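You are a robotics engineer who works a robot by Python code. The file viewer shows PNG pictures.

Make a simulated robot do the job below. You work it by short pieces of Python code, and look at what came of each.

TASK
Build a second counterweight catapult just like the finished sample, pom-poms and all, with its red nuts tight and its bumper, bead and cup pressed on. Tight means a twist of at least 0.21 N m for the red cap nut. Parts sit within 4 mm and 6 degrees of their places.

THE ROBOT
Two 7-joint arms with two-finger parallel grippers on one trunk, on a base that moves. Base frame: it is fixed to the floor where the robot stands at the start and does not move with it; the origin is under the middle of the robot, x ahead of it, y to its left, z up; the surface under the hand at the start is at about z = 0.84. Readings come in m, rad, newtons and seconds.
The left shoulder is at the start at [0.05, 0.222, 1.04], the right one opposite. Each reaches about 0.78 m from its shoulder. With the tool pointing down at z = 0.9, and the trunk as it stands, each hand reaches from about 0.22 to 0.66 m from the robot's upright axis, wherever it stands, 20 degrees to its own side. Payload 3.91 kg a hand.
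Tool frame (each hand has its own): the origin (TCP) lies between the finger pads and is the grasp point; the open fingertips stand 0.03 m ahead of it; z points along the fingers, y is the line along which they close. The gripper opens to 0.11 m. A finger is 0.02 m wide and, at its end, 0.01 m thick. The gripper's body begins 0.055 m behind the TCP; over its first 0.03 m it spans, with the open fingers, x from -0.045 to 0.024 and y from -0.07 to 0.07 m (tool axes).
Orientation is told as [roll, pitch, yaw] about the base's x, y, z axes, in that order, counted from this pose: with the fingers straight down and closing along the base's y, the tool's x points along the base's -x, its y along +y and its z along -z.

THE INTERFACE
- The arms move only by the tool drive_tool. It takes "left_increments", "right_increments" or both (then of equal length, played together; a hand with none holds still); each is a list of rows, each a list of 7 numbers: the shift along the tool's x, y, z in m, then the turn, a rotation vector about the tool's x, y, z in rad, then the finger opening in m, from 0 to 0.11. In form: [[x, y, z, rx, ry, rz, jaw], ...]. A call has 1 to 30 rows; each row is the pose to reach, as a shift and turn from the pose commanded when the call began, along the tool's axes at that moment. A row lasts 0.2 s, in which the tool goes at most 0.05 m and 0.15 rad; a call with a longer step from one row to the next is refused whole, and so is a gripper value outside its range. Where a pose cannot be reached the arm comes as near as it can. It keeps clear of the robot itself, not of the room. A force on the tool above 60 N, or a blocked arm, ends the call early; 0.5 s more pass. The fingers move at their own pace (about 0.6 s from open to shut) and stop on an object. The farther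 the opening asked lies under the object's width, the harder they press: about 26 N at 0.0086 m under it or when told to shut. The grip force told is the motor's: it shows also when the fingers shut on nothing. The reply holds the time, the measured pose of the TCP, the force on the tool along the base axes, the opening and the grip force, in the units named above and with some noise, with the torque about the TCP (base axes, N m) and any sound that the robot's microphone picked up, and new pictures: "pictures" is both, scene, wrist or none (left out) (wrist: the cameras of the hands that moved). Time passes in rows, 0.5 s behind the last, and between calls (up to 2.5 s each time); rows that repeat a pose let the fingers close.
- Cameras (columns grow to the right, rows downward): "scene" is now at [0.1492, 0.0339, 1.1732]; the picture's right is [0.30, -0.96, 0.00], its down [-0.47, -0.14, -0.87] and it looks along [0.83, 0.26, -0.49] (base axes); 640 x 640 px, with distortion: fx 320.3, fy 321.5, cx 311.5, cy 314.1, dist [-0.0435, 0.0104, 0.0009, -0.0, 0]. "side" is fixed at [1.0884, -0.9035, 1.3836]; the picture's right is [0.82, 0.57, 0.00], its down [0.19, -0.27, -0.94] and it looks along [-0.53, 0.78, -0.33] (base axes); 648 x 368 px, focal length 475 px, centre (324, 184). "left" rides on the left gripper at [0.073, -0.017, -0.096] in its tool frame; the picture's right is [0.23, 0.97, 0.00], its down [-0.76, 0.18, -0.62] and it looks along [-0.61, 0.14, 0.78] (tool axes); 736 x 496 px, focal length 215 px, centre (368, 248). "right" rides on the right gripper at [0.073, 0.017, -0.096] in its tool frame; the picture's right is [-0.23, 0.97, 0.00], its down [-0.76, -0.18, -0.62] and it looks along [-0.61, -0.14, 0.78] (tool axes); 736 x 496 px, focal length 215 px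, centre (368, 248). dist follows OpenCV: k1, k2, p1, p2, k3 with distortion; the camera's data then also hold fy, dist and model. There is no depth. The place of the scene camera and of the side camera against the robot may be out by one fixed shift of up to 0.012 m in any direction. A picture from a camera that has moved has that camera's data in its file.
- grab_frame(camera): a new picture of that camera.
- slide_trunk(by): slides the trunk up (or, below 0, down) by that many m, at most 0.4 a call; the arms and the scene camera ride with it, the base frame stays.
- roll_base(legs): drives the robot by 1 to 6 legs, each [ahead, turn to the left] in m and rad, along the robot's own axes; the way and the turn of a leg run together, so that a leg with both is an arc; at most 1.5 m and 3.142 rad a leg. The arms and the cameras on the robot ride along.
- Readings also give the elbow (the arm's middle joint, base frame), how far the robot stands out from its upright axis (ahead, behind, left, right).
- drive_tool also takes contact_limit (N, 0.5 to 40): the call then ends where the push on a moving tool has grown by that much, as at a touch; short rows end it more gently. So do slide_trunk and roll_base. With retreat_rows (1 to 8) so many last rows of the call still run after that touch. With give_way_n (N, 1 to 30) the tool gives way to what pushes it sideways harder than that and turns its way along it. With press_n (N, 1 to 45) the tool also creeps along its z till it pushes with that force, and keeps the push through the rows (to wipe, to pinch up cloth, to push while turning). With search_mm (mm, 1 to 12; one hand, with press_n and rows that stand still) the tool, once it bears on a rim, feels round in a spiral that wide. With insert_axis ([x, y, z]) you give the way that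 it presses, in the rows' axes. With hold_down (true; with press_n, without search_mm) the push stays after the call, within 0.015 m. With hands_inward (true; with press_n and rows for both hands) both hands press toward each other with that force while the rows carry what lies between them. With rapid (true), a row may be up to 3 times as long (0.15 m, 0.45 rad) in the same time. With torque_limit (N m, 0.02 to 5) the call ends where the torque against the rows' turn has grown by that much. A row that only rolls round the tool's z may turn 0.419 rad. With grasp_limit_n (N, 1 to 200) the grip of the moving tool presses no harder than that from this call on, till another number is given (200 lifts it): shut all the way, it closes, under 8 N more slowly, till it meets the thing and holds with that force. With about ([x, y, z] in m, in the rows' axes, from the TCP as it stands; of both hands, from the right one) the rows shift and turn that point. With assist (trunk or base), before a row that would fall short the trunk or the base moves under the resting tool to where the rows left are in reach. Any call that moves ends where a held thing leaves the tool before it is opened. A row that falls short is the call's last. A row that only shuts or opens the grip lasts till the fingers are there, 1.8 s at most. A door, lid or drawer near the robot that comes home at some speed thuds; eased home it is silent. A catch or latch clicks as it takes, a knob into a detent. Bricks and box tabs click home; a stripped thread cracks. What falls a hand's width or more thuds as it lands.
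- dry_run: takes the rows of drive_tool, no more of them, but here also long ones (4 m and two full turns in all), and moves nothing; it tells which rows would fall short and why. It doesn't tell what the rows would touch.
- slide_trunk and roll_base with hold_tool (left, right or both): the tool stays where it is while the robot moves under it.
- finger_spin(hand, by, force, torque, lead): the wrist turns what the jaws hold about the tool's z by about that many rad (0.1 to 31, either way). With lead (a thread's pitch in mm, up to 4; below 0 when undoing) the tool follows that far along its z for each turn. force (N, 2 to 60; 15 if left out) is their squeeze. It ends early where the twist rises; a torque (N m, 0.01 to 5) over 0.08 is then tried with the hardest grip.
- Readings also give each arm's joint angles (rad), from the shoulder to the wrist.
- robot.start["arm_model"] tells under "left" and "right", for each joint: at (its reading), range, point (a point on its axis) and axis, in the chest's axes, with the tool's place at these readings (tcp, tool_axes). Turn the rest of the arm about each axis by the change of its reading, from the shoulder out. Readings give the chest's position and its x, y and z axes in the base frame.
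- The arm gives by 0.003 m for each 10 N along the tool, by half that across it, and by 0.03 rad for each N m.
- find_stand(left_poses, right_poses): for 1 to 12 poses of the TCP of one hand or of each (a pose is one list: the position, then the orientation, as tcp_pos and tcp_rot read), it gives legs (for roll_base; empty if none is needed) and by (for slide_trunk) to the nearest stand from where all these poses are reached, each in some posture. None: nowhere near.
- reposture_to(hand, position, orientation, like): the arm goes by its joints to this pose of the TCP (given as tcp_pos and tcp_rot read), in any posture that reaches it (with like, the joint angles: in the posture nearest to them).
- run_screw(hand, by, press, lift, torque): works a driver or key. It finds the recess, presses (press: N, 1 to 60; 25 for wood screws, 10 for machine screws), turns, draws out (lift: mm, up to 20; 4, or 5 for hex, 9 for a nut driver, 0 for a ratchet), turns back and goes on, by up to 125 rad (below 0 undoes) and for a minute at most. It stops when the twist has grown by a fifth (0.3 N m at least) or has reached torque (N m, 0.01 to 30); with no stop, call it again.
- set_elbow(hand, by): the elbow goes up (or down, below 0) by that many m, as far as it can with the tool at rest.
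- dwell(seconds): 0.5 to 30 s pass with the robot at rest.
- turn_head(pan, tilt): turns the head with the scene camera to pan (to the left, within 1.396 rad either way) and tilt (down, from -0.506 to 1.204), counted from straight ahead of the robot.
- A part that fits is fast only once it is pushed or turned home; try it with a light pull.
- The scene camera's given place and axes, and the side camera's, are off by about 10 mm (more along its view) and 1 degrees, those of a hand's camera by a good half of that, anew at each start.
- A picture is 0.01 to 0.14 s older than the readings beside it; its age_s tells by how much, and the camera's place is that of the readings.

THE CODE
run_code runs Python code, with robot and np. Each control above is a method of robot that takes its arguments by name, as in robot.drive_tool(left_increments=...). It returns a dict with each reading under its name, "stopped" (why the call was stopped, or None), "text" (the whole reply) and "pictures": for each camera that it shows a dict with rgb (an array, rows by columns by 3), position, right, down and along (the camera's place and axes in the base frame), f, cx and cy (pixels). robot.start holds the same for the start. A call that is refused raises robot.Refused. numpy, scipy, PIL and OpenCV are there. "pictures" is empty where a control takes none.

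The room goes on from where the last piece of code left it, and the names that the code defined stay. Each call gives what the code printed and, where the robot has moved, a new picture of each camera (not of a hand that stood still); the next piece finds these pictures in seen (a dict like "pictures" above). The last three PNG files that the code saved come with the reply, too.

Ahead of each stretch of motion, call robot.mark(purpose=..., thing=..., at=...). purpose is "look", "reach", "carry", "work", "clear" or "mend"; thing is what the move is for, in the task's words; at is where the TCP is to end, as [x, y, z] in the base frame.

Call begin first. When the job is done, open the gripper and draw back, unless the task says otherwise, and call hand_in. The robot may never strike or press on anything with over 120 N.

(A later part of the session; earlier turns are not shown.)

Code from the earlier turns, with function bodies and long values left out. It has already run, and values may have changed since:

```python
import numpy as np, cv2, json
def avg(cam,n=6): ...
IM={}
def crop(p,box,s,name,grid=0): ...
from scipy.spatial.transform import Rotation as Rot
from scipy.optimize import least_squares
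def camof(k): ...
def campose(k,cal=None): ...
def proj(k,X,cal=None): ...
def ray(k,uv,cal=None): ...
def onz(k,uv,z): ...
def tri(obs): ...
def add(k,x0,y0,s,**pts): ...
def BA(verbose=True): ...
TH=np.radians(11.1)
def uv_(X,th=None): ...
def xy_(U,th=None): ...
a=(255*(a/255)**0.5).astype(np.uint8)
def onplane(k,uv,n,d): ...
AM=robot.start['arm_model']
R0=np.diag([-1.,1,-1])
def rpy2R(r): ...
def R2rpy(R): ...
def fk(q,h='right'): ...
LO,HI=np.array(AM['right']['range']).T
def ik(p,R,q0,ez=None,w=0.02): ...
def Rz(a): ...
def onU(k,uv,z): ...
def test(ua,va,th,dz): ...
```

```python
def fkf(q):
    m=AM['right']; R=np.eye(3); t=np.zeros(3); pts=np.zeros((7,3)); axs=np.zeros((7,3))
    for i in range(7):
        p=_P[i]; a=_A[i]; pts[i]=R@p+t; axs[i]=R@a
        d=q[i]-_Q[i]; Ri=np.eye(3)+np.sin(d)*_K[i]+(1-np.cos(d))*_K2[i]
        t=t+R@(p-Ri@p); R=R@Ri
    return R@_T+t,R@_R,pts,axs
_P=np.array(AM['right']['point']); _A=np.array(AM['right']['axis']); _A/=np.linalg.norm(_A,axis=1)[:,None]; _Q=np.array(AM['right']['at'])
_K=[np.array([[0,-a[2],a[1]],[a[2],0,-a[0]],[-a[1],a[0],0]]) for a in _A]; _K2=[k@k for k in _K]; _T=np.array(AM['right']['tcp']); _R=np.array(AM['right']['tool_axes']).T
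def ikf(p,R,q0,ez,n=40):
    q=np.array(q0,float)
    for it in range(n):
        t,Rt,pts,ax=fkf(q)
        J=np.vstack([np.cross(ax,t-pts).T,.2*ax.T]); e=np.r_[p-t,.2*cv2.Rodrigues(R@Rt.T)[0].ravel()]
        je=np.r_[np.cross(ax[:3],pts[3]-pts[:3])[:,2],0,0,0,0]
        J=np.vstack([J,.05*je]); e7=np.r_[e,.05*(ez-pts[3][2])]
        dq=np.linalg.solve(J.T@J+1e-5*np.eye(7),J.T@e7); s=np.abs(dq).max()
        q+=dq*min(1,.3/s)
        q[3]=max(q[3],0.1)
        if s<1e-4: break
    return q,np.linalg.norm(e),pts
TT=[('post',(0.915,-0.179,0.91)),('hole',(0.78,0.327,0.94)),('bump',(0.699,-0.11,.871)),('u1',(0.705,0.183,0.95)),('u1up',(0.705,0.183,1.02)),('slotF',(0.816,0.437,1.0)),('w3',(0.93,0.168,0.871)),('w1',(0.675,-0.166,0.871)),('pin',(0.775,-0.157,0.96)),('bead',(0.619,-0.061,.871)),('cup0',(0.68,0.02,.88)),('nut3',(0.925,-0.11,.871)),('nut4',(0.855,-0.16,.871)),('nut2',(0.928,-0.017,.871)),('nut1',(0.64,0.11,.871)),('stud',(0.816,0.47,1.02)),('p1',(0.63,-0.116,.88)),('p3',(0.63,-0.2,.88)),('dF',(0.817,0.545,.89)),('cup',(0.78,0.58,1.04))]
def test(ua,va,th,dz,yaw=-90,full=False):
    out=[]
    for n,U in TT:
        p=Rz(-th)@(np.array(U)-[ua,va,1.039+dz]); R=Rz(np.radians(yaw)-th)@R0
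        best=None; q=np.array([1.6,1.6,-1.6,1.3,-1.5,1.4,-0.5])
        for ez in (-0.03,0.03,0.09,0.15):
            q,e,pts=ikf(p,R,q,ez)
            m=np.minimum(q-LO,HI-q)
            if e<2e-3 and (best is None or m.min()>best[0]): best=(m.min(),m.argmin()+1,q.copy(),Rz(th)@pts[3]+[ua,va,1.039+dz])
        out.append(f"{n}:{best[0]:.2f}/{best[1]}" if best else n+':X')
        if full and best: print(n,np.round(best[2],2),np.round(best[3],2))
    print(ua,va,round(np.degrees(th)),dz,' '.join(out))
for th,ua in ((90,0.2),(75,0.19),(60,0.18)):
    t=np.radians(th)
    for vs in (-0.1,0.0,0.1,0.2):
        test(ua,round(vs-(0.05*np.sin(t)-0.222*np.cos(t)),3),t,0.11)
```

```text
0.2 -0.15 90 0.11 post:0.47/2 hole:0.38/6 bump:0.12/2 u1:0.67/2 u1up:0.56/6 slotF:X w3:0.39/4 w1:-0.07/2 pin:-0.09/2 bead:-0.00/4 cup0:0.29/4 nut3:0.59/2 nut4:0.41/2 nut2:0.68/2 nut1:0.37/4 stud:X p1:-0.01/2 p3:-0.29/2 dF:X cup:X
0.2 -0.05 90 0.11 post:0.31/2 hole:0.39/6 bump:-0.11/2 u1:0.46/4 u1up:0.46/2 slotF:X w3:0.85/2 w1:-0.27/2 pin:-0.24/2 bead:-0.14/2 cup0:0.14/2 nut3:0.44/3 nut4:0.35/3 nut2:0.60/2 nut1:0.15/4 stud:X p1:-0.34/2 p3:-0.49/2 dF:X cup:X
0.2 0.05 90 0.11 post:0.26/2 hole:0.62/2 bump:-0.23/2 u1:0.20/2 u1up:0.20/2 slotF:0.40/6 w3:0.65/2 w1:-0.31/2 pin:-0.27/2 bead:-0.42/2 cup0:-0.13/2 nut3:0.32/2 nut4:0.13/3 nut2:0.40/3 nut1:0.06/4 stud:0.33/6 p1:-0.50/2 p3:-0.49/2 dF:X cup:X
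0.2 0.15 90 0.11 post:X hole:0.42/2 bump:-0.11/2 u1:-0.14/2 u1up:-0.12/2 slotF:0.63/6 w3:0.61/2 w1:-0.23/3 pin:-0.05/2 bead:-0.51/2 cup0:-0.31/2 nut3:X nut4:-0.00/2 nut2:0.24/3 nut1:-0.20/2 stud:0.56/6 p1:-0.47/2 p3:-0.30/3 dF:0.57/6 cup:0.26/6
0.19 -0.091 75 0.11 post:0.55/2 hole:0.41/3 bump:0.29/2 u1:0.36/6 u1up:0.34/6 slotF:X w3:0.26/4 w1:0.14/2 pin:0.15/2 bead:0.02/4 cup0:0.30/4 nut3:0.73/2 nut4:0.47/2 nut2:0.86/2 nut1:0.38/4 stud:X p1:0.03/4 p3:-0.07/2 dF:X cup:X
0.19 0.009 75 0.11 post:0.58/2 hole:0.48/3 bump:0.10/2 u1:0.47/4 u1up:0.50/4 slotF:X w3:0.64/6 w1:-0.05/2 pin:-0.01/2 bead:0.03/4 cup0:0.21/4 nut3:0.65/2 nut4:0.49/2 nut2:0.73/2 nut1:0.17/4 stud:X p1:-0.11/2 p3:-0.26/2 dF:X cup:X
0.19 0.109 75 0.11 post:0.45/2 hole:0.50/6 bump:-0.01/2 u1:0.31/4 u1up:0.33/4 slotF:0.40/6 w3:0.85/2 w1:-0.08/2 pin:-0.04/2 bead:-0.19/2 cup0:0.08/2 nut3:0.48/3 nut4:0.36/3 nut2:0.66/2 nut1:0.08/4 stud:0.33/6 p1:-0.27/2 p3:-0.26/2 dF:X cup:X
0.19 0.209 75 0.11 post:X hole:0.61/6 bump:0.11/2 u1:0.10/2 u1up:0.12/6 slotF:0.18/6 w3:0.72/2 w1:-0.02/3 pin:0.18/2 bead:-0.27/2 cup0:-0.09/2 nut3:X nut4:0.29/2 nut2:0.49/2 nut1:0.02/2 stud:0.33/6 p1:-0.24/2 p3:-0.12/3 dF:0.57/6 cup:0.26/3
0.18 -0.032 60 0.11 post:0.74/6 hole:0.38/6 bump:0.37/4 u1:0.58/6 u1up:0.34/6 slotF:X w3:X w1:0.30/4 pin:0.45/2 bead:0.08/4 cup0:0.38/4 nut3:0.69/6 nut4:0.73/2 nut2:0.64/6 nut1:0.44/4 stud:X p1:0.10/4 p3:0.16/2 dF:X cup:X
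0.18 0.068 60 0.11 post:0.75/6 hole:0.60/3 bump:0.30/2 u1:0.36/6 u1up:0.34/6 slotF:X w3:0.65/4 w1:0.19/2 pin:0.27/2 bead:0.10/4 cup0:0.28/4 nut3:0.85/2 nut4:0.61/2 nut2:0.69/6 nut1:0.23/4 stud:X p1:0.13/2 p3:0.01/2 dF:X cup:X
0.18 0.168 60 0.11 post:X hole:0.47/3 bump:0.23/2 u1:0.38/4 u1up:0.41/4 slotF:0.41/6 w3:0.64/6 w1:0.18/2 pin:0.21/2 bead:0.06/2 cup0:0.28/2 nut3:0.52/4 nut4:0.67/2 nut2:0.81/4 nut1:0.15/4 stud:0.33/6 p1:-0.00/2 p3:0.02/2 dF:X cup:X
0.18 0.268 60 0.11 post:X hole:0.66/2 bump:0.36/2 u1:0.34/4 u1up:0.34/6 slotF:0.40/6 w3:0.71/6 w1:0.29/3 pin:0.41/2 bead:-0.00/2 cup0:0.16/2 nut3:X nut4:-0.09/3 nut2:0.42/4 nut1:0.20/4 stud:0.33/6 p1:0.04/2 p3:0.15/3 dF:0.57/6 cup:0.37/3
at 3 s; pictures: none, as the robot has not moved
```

```python
TT0=list(TT)
TT=[(n,(U[0],-U[1],U[2])) for n,U in TT0]
for th,ua in ((80,0.195),(70,0.19),(60,0.18),(50,0.18)):
    t=np.radians(th)
    for vs in (-0.05,-0.1,-0.15):
        print('vs',-vs,end=' '); test(ua,round(vs-(0.05*np.sin(t)-0.222*np.cos(t)),3),t,0.11)
t=np.radians(62); test(0.19,round(-0.1-(0.05*np.sin(t)-0.222*np.cos(t)),3),t,0.11,full=True)
TT=TT0
```

```text
vs 0.05 0.195 -0.061 80 0.11 post:0.50/6 hole:-0.04/2 bump:0.44/4 u1:-0.25/2 u1up:-0.27/2 slotF:0.05/2 w3:0.65/2 w1:0.49/4 pin:0.65/2 bead:0.09/4 cup0:0.19/4 nut3:0.72/6 nut4:0.73/6 nut2:0.79/2 nut1:0.03/2 stud:0.11/2 p1:0.22/4 p3:0.45/4 dF:X cup:X
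vs 0.1 0.195 -0.111 80 0.11 post:0.50/6 hole:-0.07/2 bump:0.55/4 u1:-0.16/2 u1up:-0.15/2 slotF:0.09/2 w3:0.63/2 w1:0.63/6 pin:0.44/6 bead:0.19/4 cup0:0.23/4 nut3:0.64/6 nut4:0.64/6 nut2:0.85/2 nut1:0.06/4 stud:0.11/3 p1:0.35/4 p3:0.60/6 dF:X cup:X
vs 0.15 0.195 -0.161 80 0.11 post:X hole:-0.05/2 bump:0.65/6 u1:-0.04/2 u1up:0.00/2 slotF:-0.03/2 w3:0.64/2 w1:0.63/6 pin:0.36/3 bead:0.31/4 cup0:0.30/4 nut3:0.54/4 nut4:0.64/6 nut2:0.67/6 nut1:0.07/4 stud:-0.01/2 p1:0.50/4 p3:0.60/6 dF:0.15/2 cup:-0.02/6
vs 0.05 0.19 -0.021 70 0.11 post:0.50/6 hole:0.11/2 bump:0.46/4 u1:-0.09/2 u1up:-0.08/2 slotF:0.24/2 w3:0.71/2 w1:0.51/4 pin:0.32/6 bead:0.11/4 cup0:0.22/4 nut3:0.64/6 nut4:0.64/6 nut2:0.75/6 nut1:0.11/4 stud:0.25/6 p1:0.24/4 p3:0.46/4 dF:X cup:X
vs 0.1 0.19 -0.071 70 0.11 post:0.50/6 hole:0.09/2 bump:0.57/4 u1:-0.00/2 u1up:0.04/2 slotF:0.26/2 w3:0.75/2 w1:0.63/6 pin:0.41/3 bead:0.20/4 cup0:0.26/4 nut3:0.65/6 nut4:0.64/6 nut2:0.64/6 nut1:0.08/4 stud:0.31/3 p1:0.36/4 p3:0.60/6 dF:X cup:X
vs 0.15 0.19 -0.121 70 0.11 post:X hole:0.10/2 bump:0.63/6 u1:0.14/2 u1up:0.14/2 slotF:0.13/2 w3:0.81/2 w1:0.63/6 pin:0.55/6 bead:0.33/4 cup0:0.33/4 nut3:0.44/4 nut4:0.64/6 nut2:0.64/6 nut1:0.09/4 stud:0.15/2 p1:0.51/4 p3:0.60/6 dF:0.24/2 cup:0.18/2
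vs 0.05 0.18 0.018 60 0.11 post:0.50/6 hole:0.29/2 bump:0.52/4 u1:0.11/2 u1up:0.12/6 slotF:0.47/3 w3:0.79/4 w1:0.57/4 pin:0.46/3 bead:0.16/4 cup0:0.29/4 nut3:0.65/6 nut4:0.64/6 nut2:0.64/6 nut1:0.17/4 stud:X p1:0.29/4 p3:0.51/4 dF:X cup:X
vs 0.1 0.18 -0.032 60 0.11 post:X hole:0.26/2 bump:0.63/6 u1:0.22/2 u1up:0.22/2 slotF:0.43/2 w3:0.75/6 w1:0.63/6 pin:0.55/6 bead:0.26/4 cup0:0.32/4 nut3:0.51/4 nut4:0.64/6 nut2:0.64/6 nut1:0.15/4 stud:0.49/2 p1:0.42/4 p3:0.60/6 dF:X cup:X
vs 0.15 0.18 -0.082 60 0.11 post:X hole:0.28/2 bump:0.63/6 u1:0.35/4 u1up:0.34/6 slotF:0.33/2 w3:0.68/6 w1:0.63/6 pin:0.55/6 bead:0.38/4 cup0:0.39/4 nut3:X nut4:0.65/6 nut2:0.65/6 nut1:0.16/4 stud:0.34/2 p1:0.56/4 p3:0.60/6 dF:0.40/4 cup:0.28/3
vs 0.05 0.18 0.054 50 0.11 post:0.36/4 hole:0.44/2 bump:0.58/4 u1:0.32/2 u1up:0.32/2 slotF:0.39/4 w3:0.62/4 w1:0.62/4 pin:0.54/6 bead:0.21/4 cup0:0.35/4 nut3:0.54/4 nut4:0.64/6 nut2:0.65/6 nut1:0.22/4 stud:X p1:0.34/4 p3:0.56/4 dF:X cup:X
vs 0.1 0.18 0.004 50 0.11 post:X hole:0.45/2 bump:0.63/6 u1:0.43/2 u1up:0.35/2 slotF:0.55/2 w3:0.65/6 w1:0.63/6 pin:0.55/6 bead:0.31/4 cup0:0.38/4 nut3:0.16/4 nut4:0.64/6 nut2:0.65/6 nut1:0.20/4 stud:0.55/4 p1:0.46/4 p3:0.60/6 dF:X cup:X
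vs 0.15 0.18 -0.046 50 0.11 post:X hole:0.49/2 bump:0.63/6 u1:0.41/4 u1up:0.43/4 slotF:0.50/2 w3:0.64/6 w1:0.63/6 pin:0.55/6 bead:0.43/4 cup0:0.45/4 nut3:X nut4:0.55/4 nut2:0.46/4 nut1:0.21/4 stud:0.52/2 p1:0.60/6 p3:0.60/6 dF:X cup:X
post [ 1.42  0.8  -1.37  0.46 -1.7   1.51 -0.83] [0.69 0.   1.12]
hole [ 0.7   2.36 -1.68  1.61 -0.84  0.9  -1.54] [ 0.55 -0.32  1.3 ]
bump [ 1.12  1.38 -1.36  1.92 -1.73  1.38  0.06] [ 0.7  -0.17  1.12]
u1 [ 1.43  2.41 -1.57  2.18 -1.54  1.43 -0.73] [ 0.5  -0.38  1.18]
u1up [ 1.45  2.42 -1.32  2.15 -1.4   1.67 -0.73] [ 0.5  -0.38  1.18]
slotF [ 0.33  2.19 -1.92  1.03 -0.05  1.12 -2.24] [ 0.61 -0.27  1.3 ]
w3 [ 0.21  1.72 -0.88  1.01 -1.05  1.12 -1.25] [ 0.67 -0.23  1.18]
w1 [ 1.34  1.19 -1.58  1.84 -1.72  1.38  0.18] [ 0.71 -0.12  1.12]
pin [ 1.88  1.21 -1.97  1.55 -1.46  1.46 -0.17] [ 0.71 -0.12  1.18]
bead [ 0.63  1.51 -0.97  2.29 -1.83  1.36  0.31] [ 0.69 -0.21  1.13]
cup0 [ 1.83  1.9  -2.09  2.23 -1.8   1.42 -0.11] [ 0.63 -0.3   1.12]
nut3 [ 1.4   1.03 -1.65  0.7  -1.45  1.36 -0.82] [ 0.7  -0.07  1.12]
nut4 [ 1.38  1.07 -1.59  1.08 -1.56  1.37 -0.49] [ 0.71 -0.08  1.12]
nut2 [ 1.22  1.31 -1.42  0.95 -1.53  1.37 -0.86] [ 0.7  -0.15  1.12]
nut1 [ 1.69  2.3  -2.02  2.41 -1.9   1.39 -0.33] [ 0.53 -0.37  1.12]
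stud [ 0.41  2.14 -2.05  0.82 -0.    1.26 -2.31] [ 0.61 -0.28  1.28]
p1 [ 1.2   1.33 -1.45  2.13 -1.77  1.41  0.32] [ 0.7  -0.16  1.12]
p3 [ 1.39  1.05 -1.61  1.87 -1.71  1.41  0.34] [ 0.71 -0.07  1.12]
0.19 -0.04 62 0.11 post:0.42/4 hole:0.20/2 bump:0.59/4 u1:0.15/2 u1up:0.15/2 slotF:0.37/2 w3:0.85/2 w1:0.63/6 pin:0.54/6 bead:0.22/4 cup0:0.28/4 nut3:0.65/6 nut4:0.64/6 nut2:0.64/6 nut1:0.10/4 stud:0.43/2 p1:0.38/4 p3:0.60/6 dF:X cup:X
at 3 s; pictures: none, as the robot has not moved
```

```python
robot.mark(purpose='reach',thing='stop post',at=[0.932,0.001,0.91])
r=robot.slide_trunk(by=0.12); print(r['text'])
for c in ['scene','left','right','side']:
    IM[c+'3']=avg(c,6)
a=IM['side3']['rgb'].astype(float); a=(255*(a/255)**0.6).astype(np.uint8)
crop(a,(100,130,330,368),4.5,'a.png',10)
```

```text
time_s: 4.9
left_tcp_pos: [0.4551, 0.3547, 1.3121]
left_tcp_rot: [0.0, -0.002, 0.002]
left_wrist_force: [-0.1, 0.8, -0.2]
left_wrist_torque: [-0.02, -0.02, 0.02]
left_gripper_width: 0.1099
left_grip_force: 0.1
left_joint angles: [-0.569, 2.56, 0.819, 0.881, 2.243, -2.007, 0.136]
left_elbow: [0.1984, 0.3708, 1.3694]
right_tcp_pos: [0.463, -0.0604, 1.2257]
right_tcp_rot: [0.001, 0.0, -0.001]
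right_wrist_force: [0.8, -0.1, 0.9]
right_wrist_torque: [-0.01, 0.0, -0.01]
right_gripper_width: 0.1098
right_grip_force: 0.1
right_joint angles: [2.009, 0.239, -1.363, 1.166, -1.272, 2.009, -2.101]
right_elbow: [0.3115, -0.2748, 1.2855]
trunk travel left (down, up): [-0.402, 0.08]
robot x, y, heading: [-0.0003, -0.0031, 0.0]
stands out: [0.509, 0.293, 0.445, 0.343]
chest position: [-0.0006, 0.0006, 1.1613]
chest axes: [[1.0, 0.0, -0.0002], [0.0, 1.0, 0.0], [0.0002, 0.0, 1.0]]
head pan, tilt: [0.002, 1.197]
at 5 s; pictures: scene, right, left, side, a.png
```

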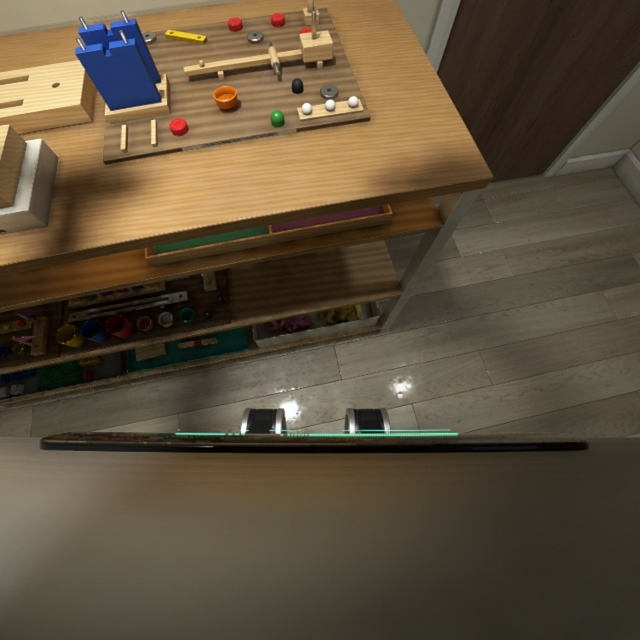

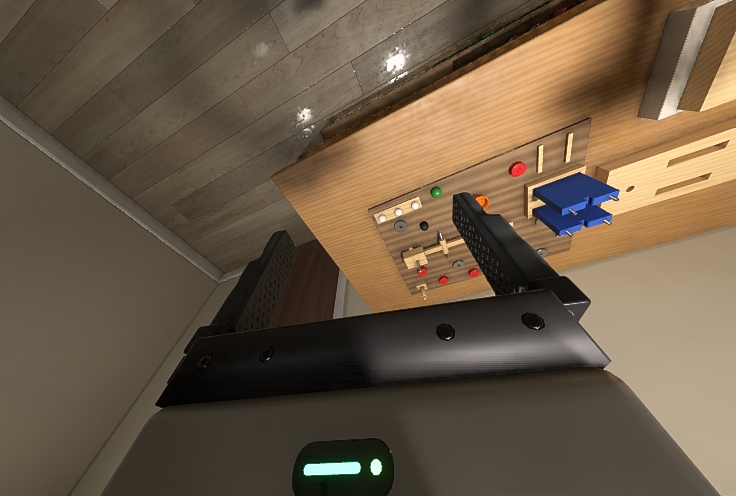

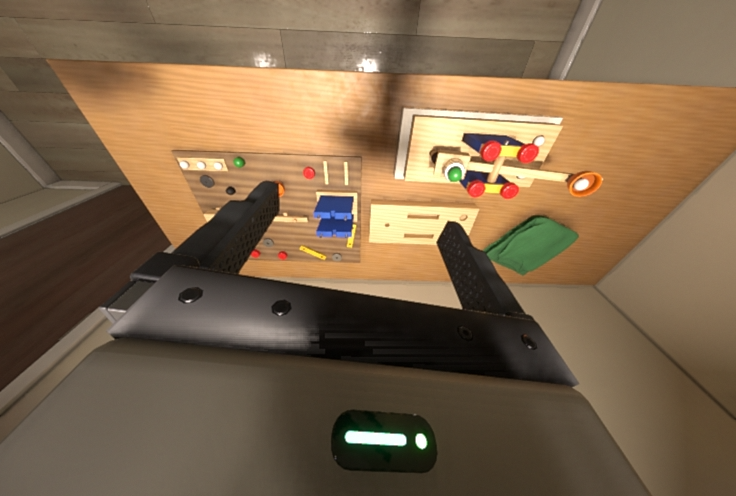

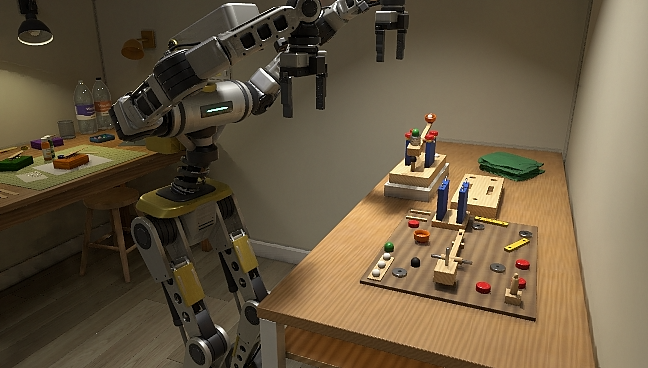

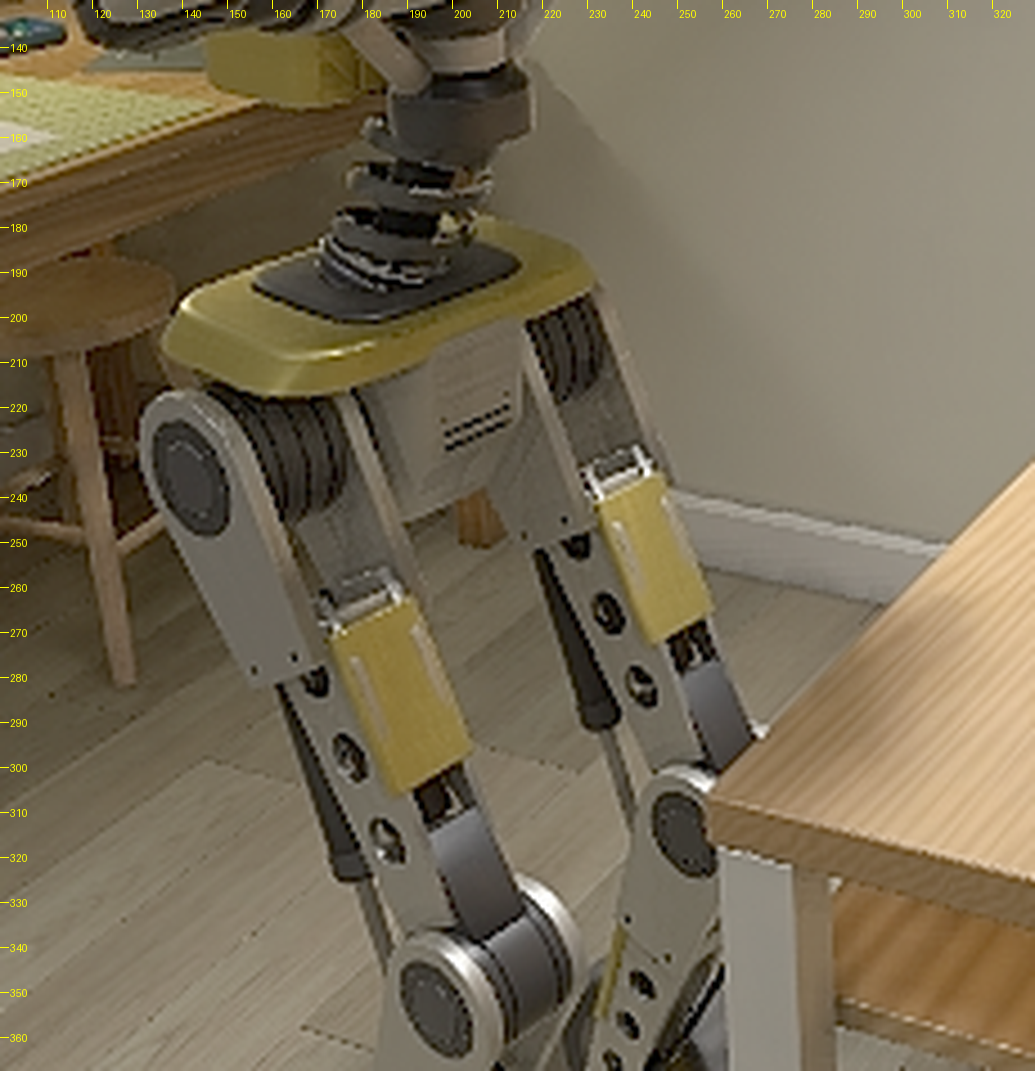

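```python
from scipy.interpolate import CubicSpline, PchipInterpolator
from scipy.spatial.transform import Slerp
ST={'r':r}
def cur():
    r=ST['r']; return np.array(r['right_tcp_pos'],float), rpy2R(r['right_tcp_rot'])
def RT(yaw,tu=0,tv=0):
    "tool down, yaw in the table frame (deg); tu, tv: fingers lean toward +u, +v (deg)"
    return Rz(TH)@Rot.from_rotvec(np.radians([tv,-tu,0])).as_matrix()@Rz(np.radians(yaw))@R0
def plan(wps,jaw,vmax=0.045,wmax=0.135,nmin=2,p0=None,Rs=None,jfrac=(0,0.8)):
    if p0 is None: p0,Rs=cur()
    Ps=[p0]+[np.array(w[0],float) for w in wps]; Rl=[Rs]+[w[1] for w in wps]
    rv=np.array([Rot.from_matrix(Rs.T@R).as_rotvec() for R in Rl]); Ps=np.array(Ps)
    d=np.maximum(np.maximum(np.linalg.norm(np.diff(Ps,axis=0),axis=1)/vmax,np.linalg.norm(np.diff(rv,axis=0),axis=1)/wmax),1e-3)
    s=np.r_[0,np.cumsum(d)]
    f=PchipInterpolator(s,np.c_[Ps,rv]) if len(s)>2 else (lambda t:np.c_[Ps,rv][0]+np.outer(t/s[-1],np.c_[Ps,rv][1]-np.c_[Ps,rv][0]))
    ss=np.linspace(0,s[-1],400); Y=f(ss)
    dl=np.maximum(np.linalg.norm(np.diff(Y[:,:3],axis=0),axis=1)/vmax,np.linalg.norm(np.diff(Y[:,3:],axis=0),axis=1)/wmax)+1e-9
    L=np.r_[0,np.cumsum(dl)]
    N=max(nmin,int(np.ceil(L[-1])))
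    while True:
        i=np.arange(N); w=np.minimum(1,np.minimum((i+.8)/2.4,(N-i-.3)/3.0))
        if L[-1]*w.max()/w.sum()<=1.0: break
        N+=1
    t=np.interp(np.cumsum(w)/w.sum()*L[-1],L,ss); Y=f(t)
    j0=ST.get('jaw',0.11); fr=np.clip(((np.arange(N)+1)/N-jfrac[0])/(jfrac[1]-jfrac[0]),0,1)
    J=np.full(N,float(jaw)) if (jaw is None or abs(jaw-j0)<1e-6) and jaw is not None else (np.full(N,j0) if jaw is None else None)
    if J is None:
        J=j0+(jaw-j0)*fr
        last=j0
        for k in range(N):
            if abs(J[k]-last)<0.004 or abs(J[k]-jaw)<0.004: J[k]=last if abs(J[k]-jaw)>=0.004 else jaw
            last=J[k]
    return [list(map(float,np.r_[Rs.T@(y[:3]-p0),y[3:],j])) for y,j in zip(Y,J)]
def brief(r):
    p=uv_(r['right_tcp_pos']); R=rpy2R(r['right_tcp_rot']); e=np.degrees(R2rpy(Rz(-TH)@R))
    print('t',r['time_s'],'stop',r['stopped'],'U',p,'rpy',np.round(e,2),'F',np.round(uv_(r['right_wrist_force']),1),'T',np.round(uv_(r['right_wrist_torque']),2),'w',r['right_gripper_width'],'g',r['right_grip_force'])
    print('   q',r['right_joint angles'],'elb',np.round(uv_(r['right_elbow']),3),'chest z',r['chest position'][2])
    known=('time_s','left_','right_','trunk travel','robot x','stands out','chest ','head pan')
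    for l in r['text'].split('\n'):
        if l and not l.startswith(known): print('   >>',l)
LOG=[]
def drive(rows,**kw):
    r=robot.drive_tool(right_increments=rows,**kw); ST['r']=r; ST['jaw']=rows[-1][6]; LOG.append(r); brief(r); return r
def dry(rows):
    r=robot.dry_run(right_increments=rows); print('dry:',len(rows),r['text'][:600]); return r
def snap(cam,name=None,n=6):
    k=cam+str(len(IM)) if name is None else cam+'_'+name
    IM[k]=avg(cam,n); IM[k]['tcp']=cur(); return k
rows=plan([((0.42,-0.33,1.2),rpy2R([0,0,-1.75]))],0.05)
dry(rows)
drive(rows)
k=snap('right','a'); 
a=IM[k]['rgb'].astype(float); a=(255*(a/255)**0.6).astype(np.uint8)
crop(a,(0,0,736,330),2,'a.png',20)
```

```text
dry: 16 every row is in reach
t 8.6 stop None U [ 0.3466 -0.4045  1.2016] rpy [   0.23   -0.23 -111.37] F [-0.8 -0.4  0. ] T [0.01 0.01 0.  ] w 0.05 g 0.0
   q [2.398, 0.972, -1.951, 1.545, -1.131, 1.902, -0.834] elb [ 0.091 -0.483  1.291] chest z 1.161
   >> right joints allow a turn about the tool's z of: [4.014, -2.094]
at 9 s; pictures: scene, right, side, a.png
```

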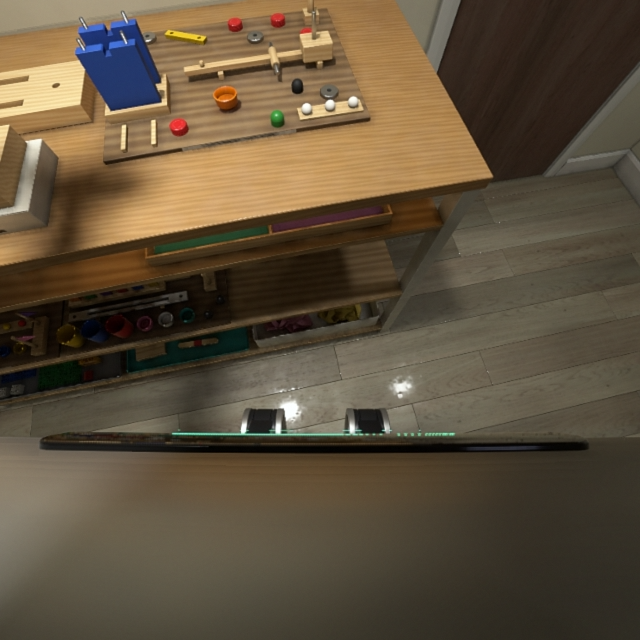

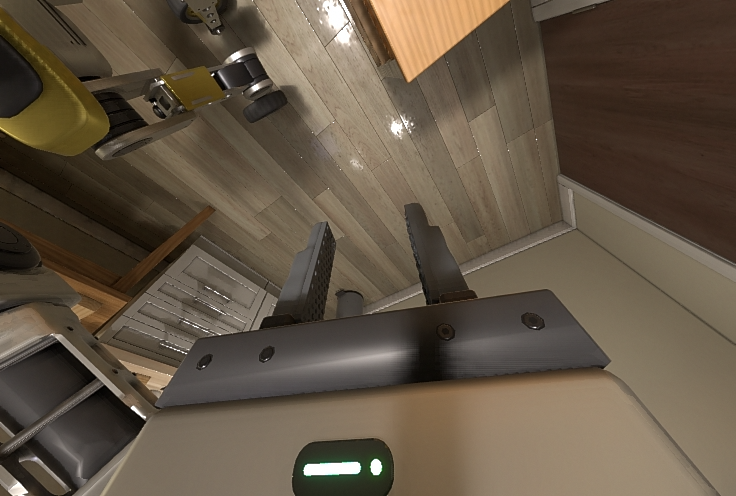

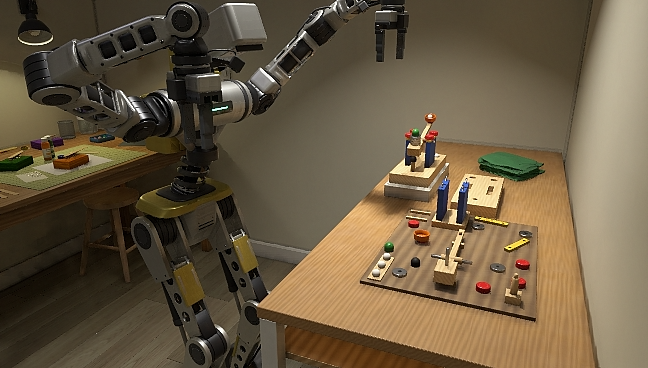

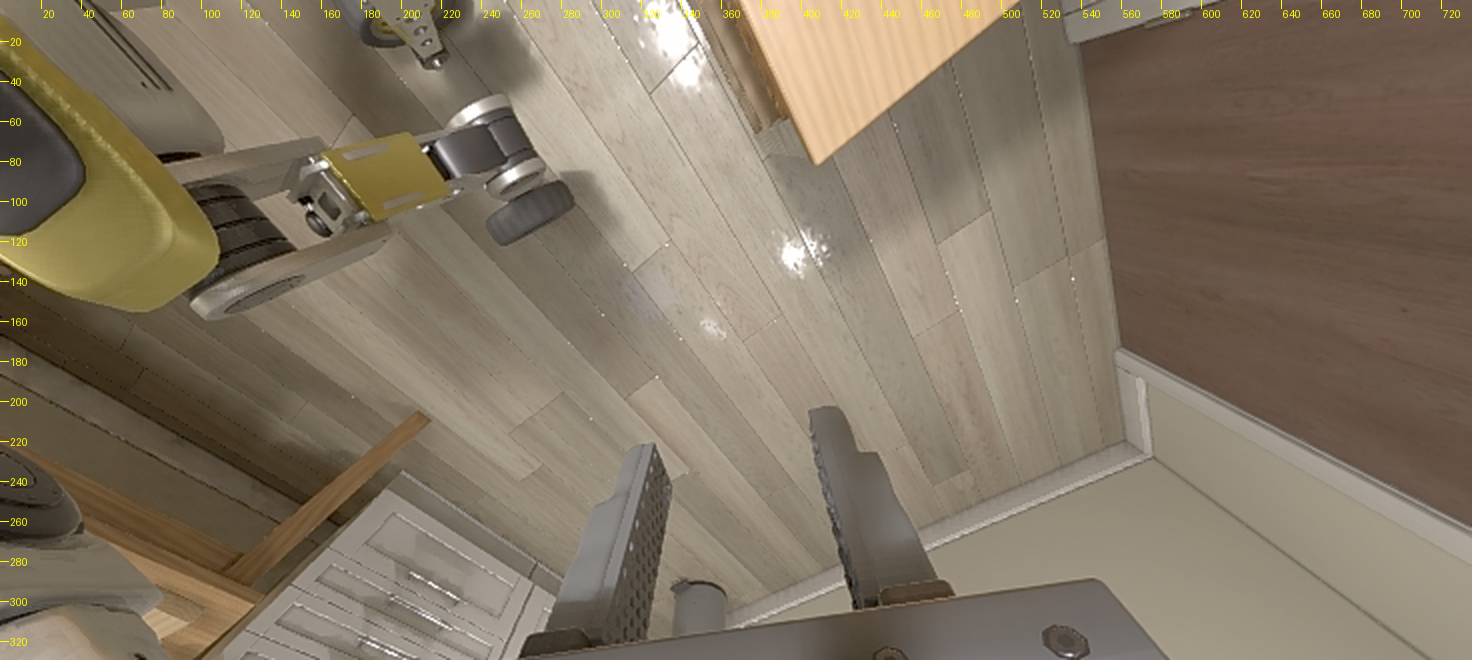

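```python
a=IM[k]['rgb'].astype(float); a=(255*(a/255)**0.6).astype(np.uint8)
crop(a,(160,0,420,140),5.5,'a.png',10)
for z in (0.08,0.1,0.14): print(z,[onz(k,uv,z) for uv in [(243,111),(251,122),(286,101),(280,90)]])
print('knee',tri([(k,(257,88.5)),('side3',(196,354))]))
print('hip',tri([(k,(131,146)),('side3',(142,236))]))
for nm,o in [('mid',[('scene2',(412,274)),('scene3',(401,290))]),('up',[('scene2',(468,181)),('scene3',(443,222))])]: print(nm,uv_(tri(o)))
print('corner',uv_(tri([(k,(409,82)),('side0',(258,307)),('scene3',(493,177)),('left3',(47,60))])))
for z in (0,0.05,0.1): print(z,onU(k,(377,66),z),onU(k,(350,8),z),onU('scene3',(250,354),z),onU('scene3',(378,332),z))
```

```text
0.08 [array([-0.1509, -0.137 ,  0.08  ]), array([-0.1484, -0.1881,  0.08  ]), array([ 0.062 , -0.1866,  0.08  ]), array([ 0.0626, -0.1416,  0.08  ])]
0.1 [array([-0.141 , -0.1389,  0.1   ]), array([-0.1386, -0.1892,  0.1   ]), array([ 0.0684, -0.1877,  0.1   ]), array([ 0.0689, -0.1435,  0.1   ])]
0.14 [array([-0.1212, -0.1428,  0.14  ]), array([-0.1189, -0.1914,  0.14  ]), array([ 0.0811, -0.1899,  0.14  ]), array([ 0.0817, -0.1472,  0.14  ])]
knee [ 0.1023 -0.1453  0.4271]
hip [-0.0861 -0.1557  0.7746]
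mid [ 0.4928 -0.4024  0.2575]
up [ 0.4624 -0.3764  0.6758]
corner [ 0.4392 -0.3897  0.831 ]
0 [ 0.446  -0.3316  0.    ] [ 0.4541 -0.1184  0.    ] [0.4468 0.168  0.    ] [ 0.4357 -0.3536  0.    ]
0.05 [ 0.4439 -0.3318  0.05  ] [ 0.4517 -0.1268  0.05  ] [0.4329 0.1602 0.05  ] [ 0.4222 -0.3403  0.05  ]
0.1 [ 0.4418 -0.332   0.1   ] [ 0.4493 -0.1352  0.1   ] [0.419  0.1525 0.1   ] [ 0.4087 -0.3271  0.1   ]
at 9 s; pictures: a.png
```

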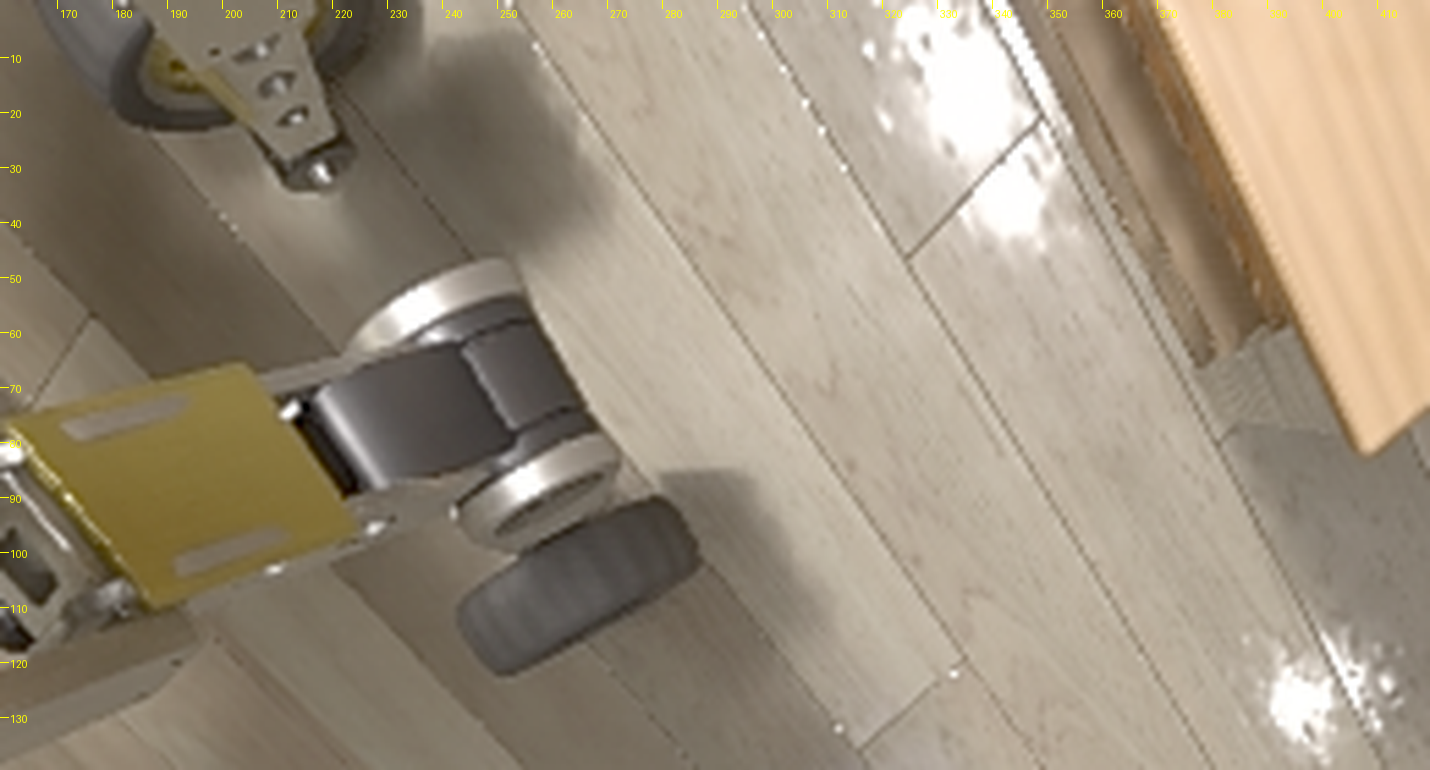

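```python
robot.mark(purpose='reach',thing='stop post',at=[0.932,0.001,0.91])
r=robot.roll_base(legs=[[0.0,float(np.radians(38))],[0.259,float(np.radians(33))]]); ST['r']=r; print(r['text'])
x,y,h=r['robot x, y, heading']; print(uv_([x,y,0]),np.degrees(h-TH))
IM['scene4']=avg('scene',4)
```

```text
time_s: 16.5
left_tcp_pos: [0.0154, 0.7114, 1.3132]
left_tcp_rot: [0.0, -0.002, 1.094]
left_wrist_force: [0.6, 0.4, 0.6]
left_wrist_torque: [0.0, -0.01, -0.01]
left_gripper_width: 0.1099
left_grip_force: 0.1
left_joint angles: [-0.569, 2.56, 0.819, 0.883, 2.243, -2.007, 0.138]
left_elbow: [-0.1224, 0.4961, 1.3686]
right_tcp_pos: [0.6057, 0.3638, 1.202]
right_tcp_rot: [0.002, -0.005, -0.658]
right_wrist_force: [-0.6, 0.2, 0.0]
right_wrist_torque: [-0.02, 0.0, 0.02]
right_gripper_width: 0.05
right_grip_force: 0.0
right_joint angles: [2.396, 0.972, -1.948, 1.546, -1.133, 1.902, -0.834]
right_elbow: [0.6085, 0.0935, 1.2892]
trunk travel left (down, up): [-0.402, 0.08]
robot x, y, heading: [0.1219, 0.1435, 1.093]
stands out: [0.5, 0.293, 0.444, 0.526]
chest position: [0.1191, 0.1452, 1.1605]
chest axes: [[0.4602, 0.8878, 0.0], [-0.8878, 0.4602, 0.0], [0.0, 0.0, 1.0]]
head pan, tilt: [0.002, 1.197]
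stops so far: 1
stopped in leg 2: the robot was blocked (the scanner: something stands in the base's way); the commanded pose is now the measured one
[0.1472 0.1173 0.    ] 51.52428700779898
at 17 s; pictures: scene, right, left, side
```

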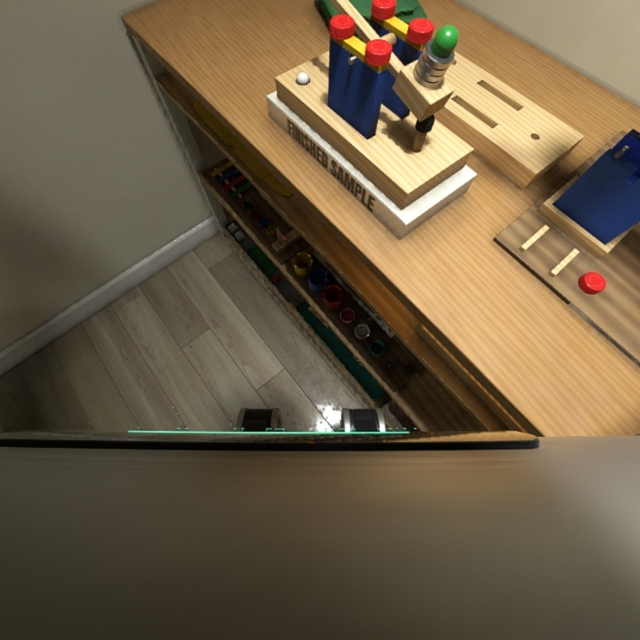

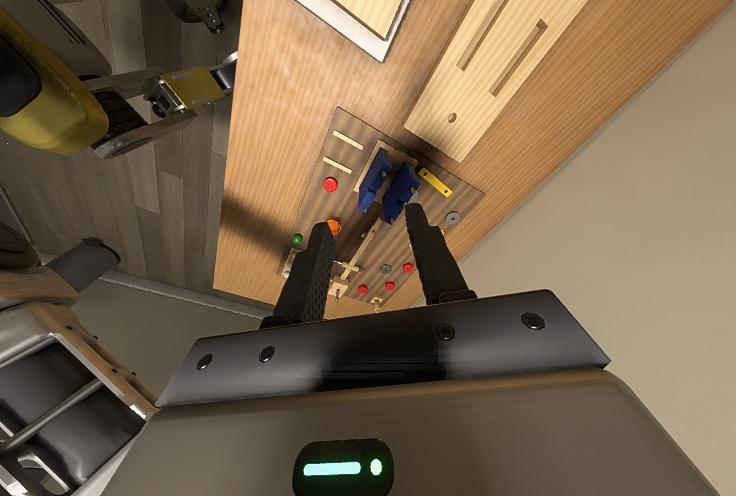

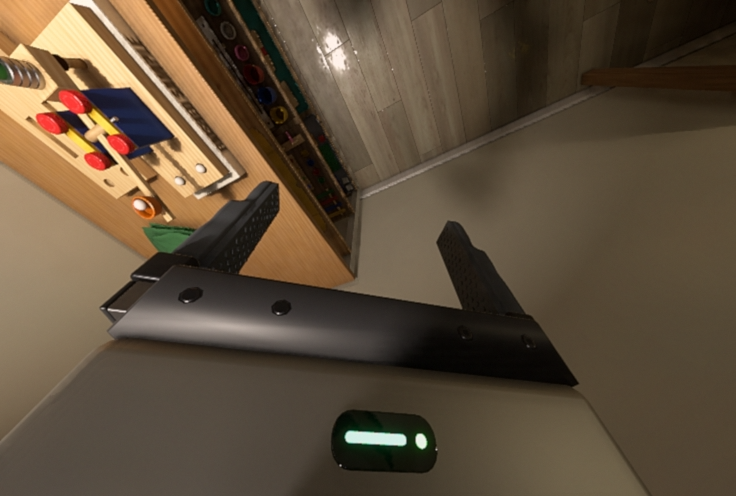

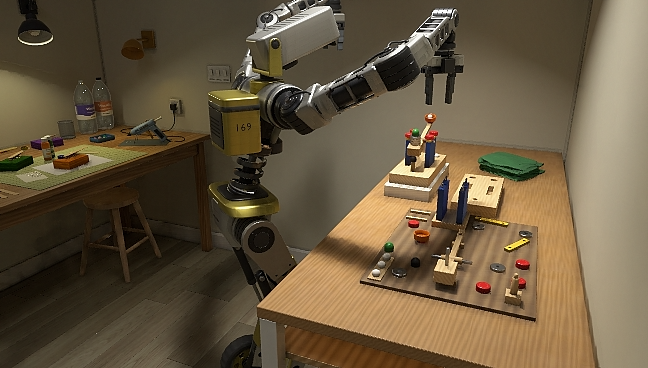

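```python
kb=snap('right','b',8); kl=snap('left','b',8)
def gam(p,g=0.7): return (255*(p['rgb']/255.)**g).astype(np.uint8)
crop(IM[kb],(310,0,590,240),4.5,'a.png',10)
crop(IM[kl],(0,0,260,240),4.5,'b.png',10)
crop(IM['scene4'],(290,0,640,310),3.6,'c.png',10)
```

```text
at 17 s; pictures: a.png, b.png, c.png
```

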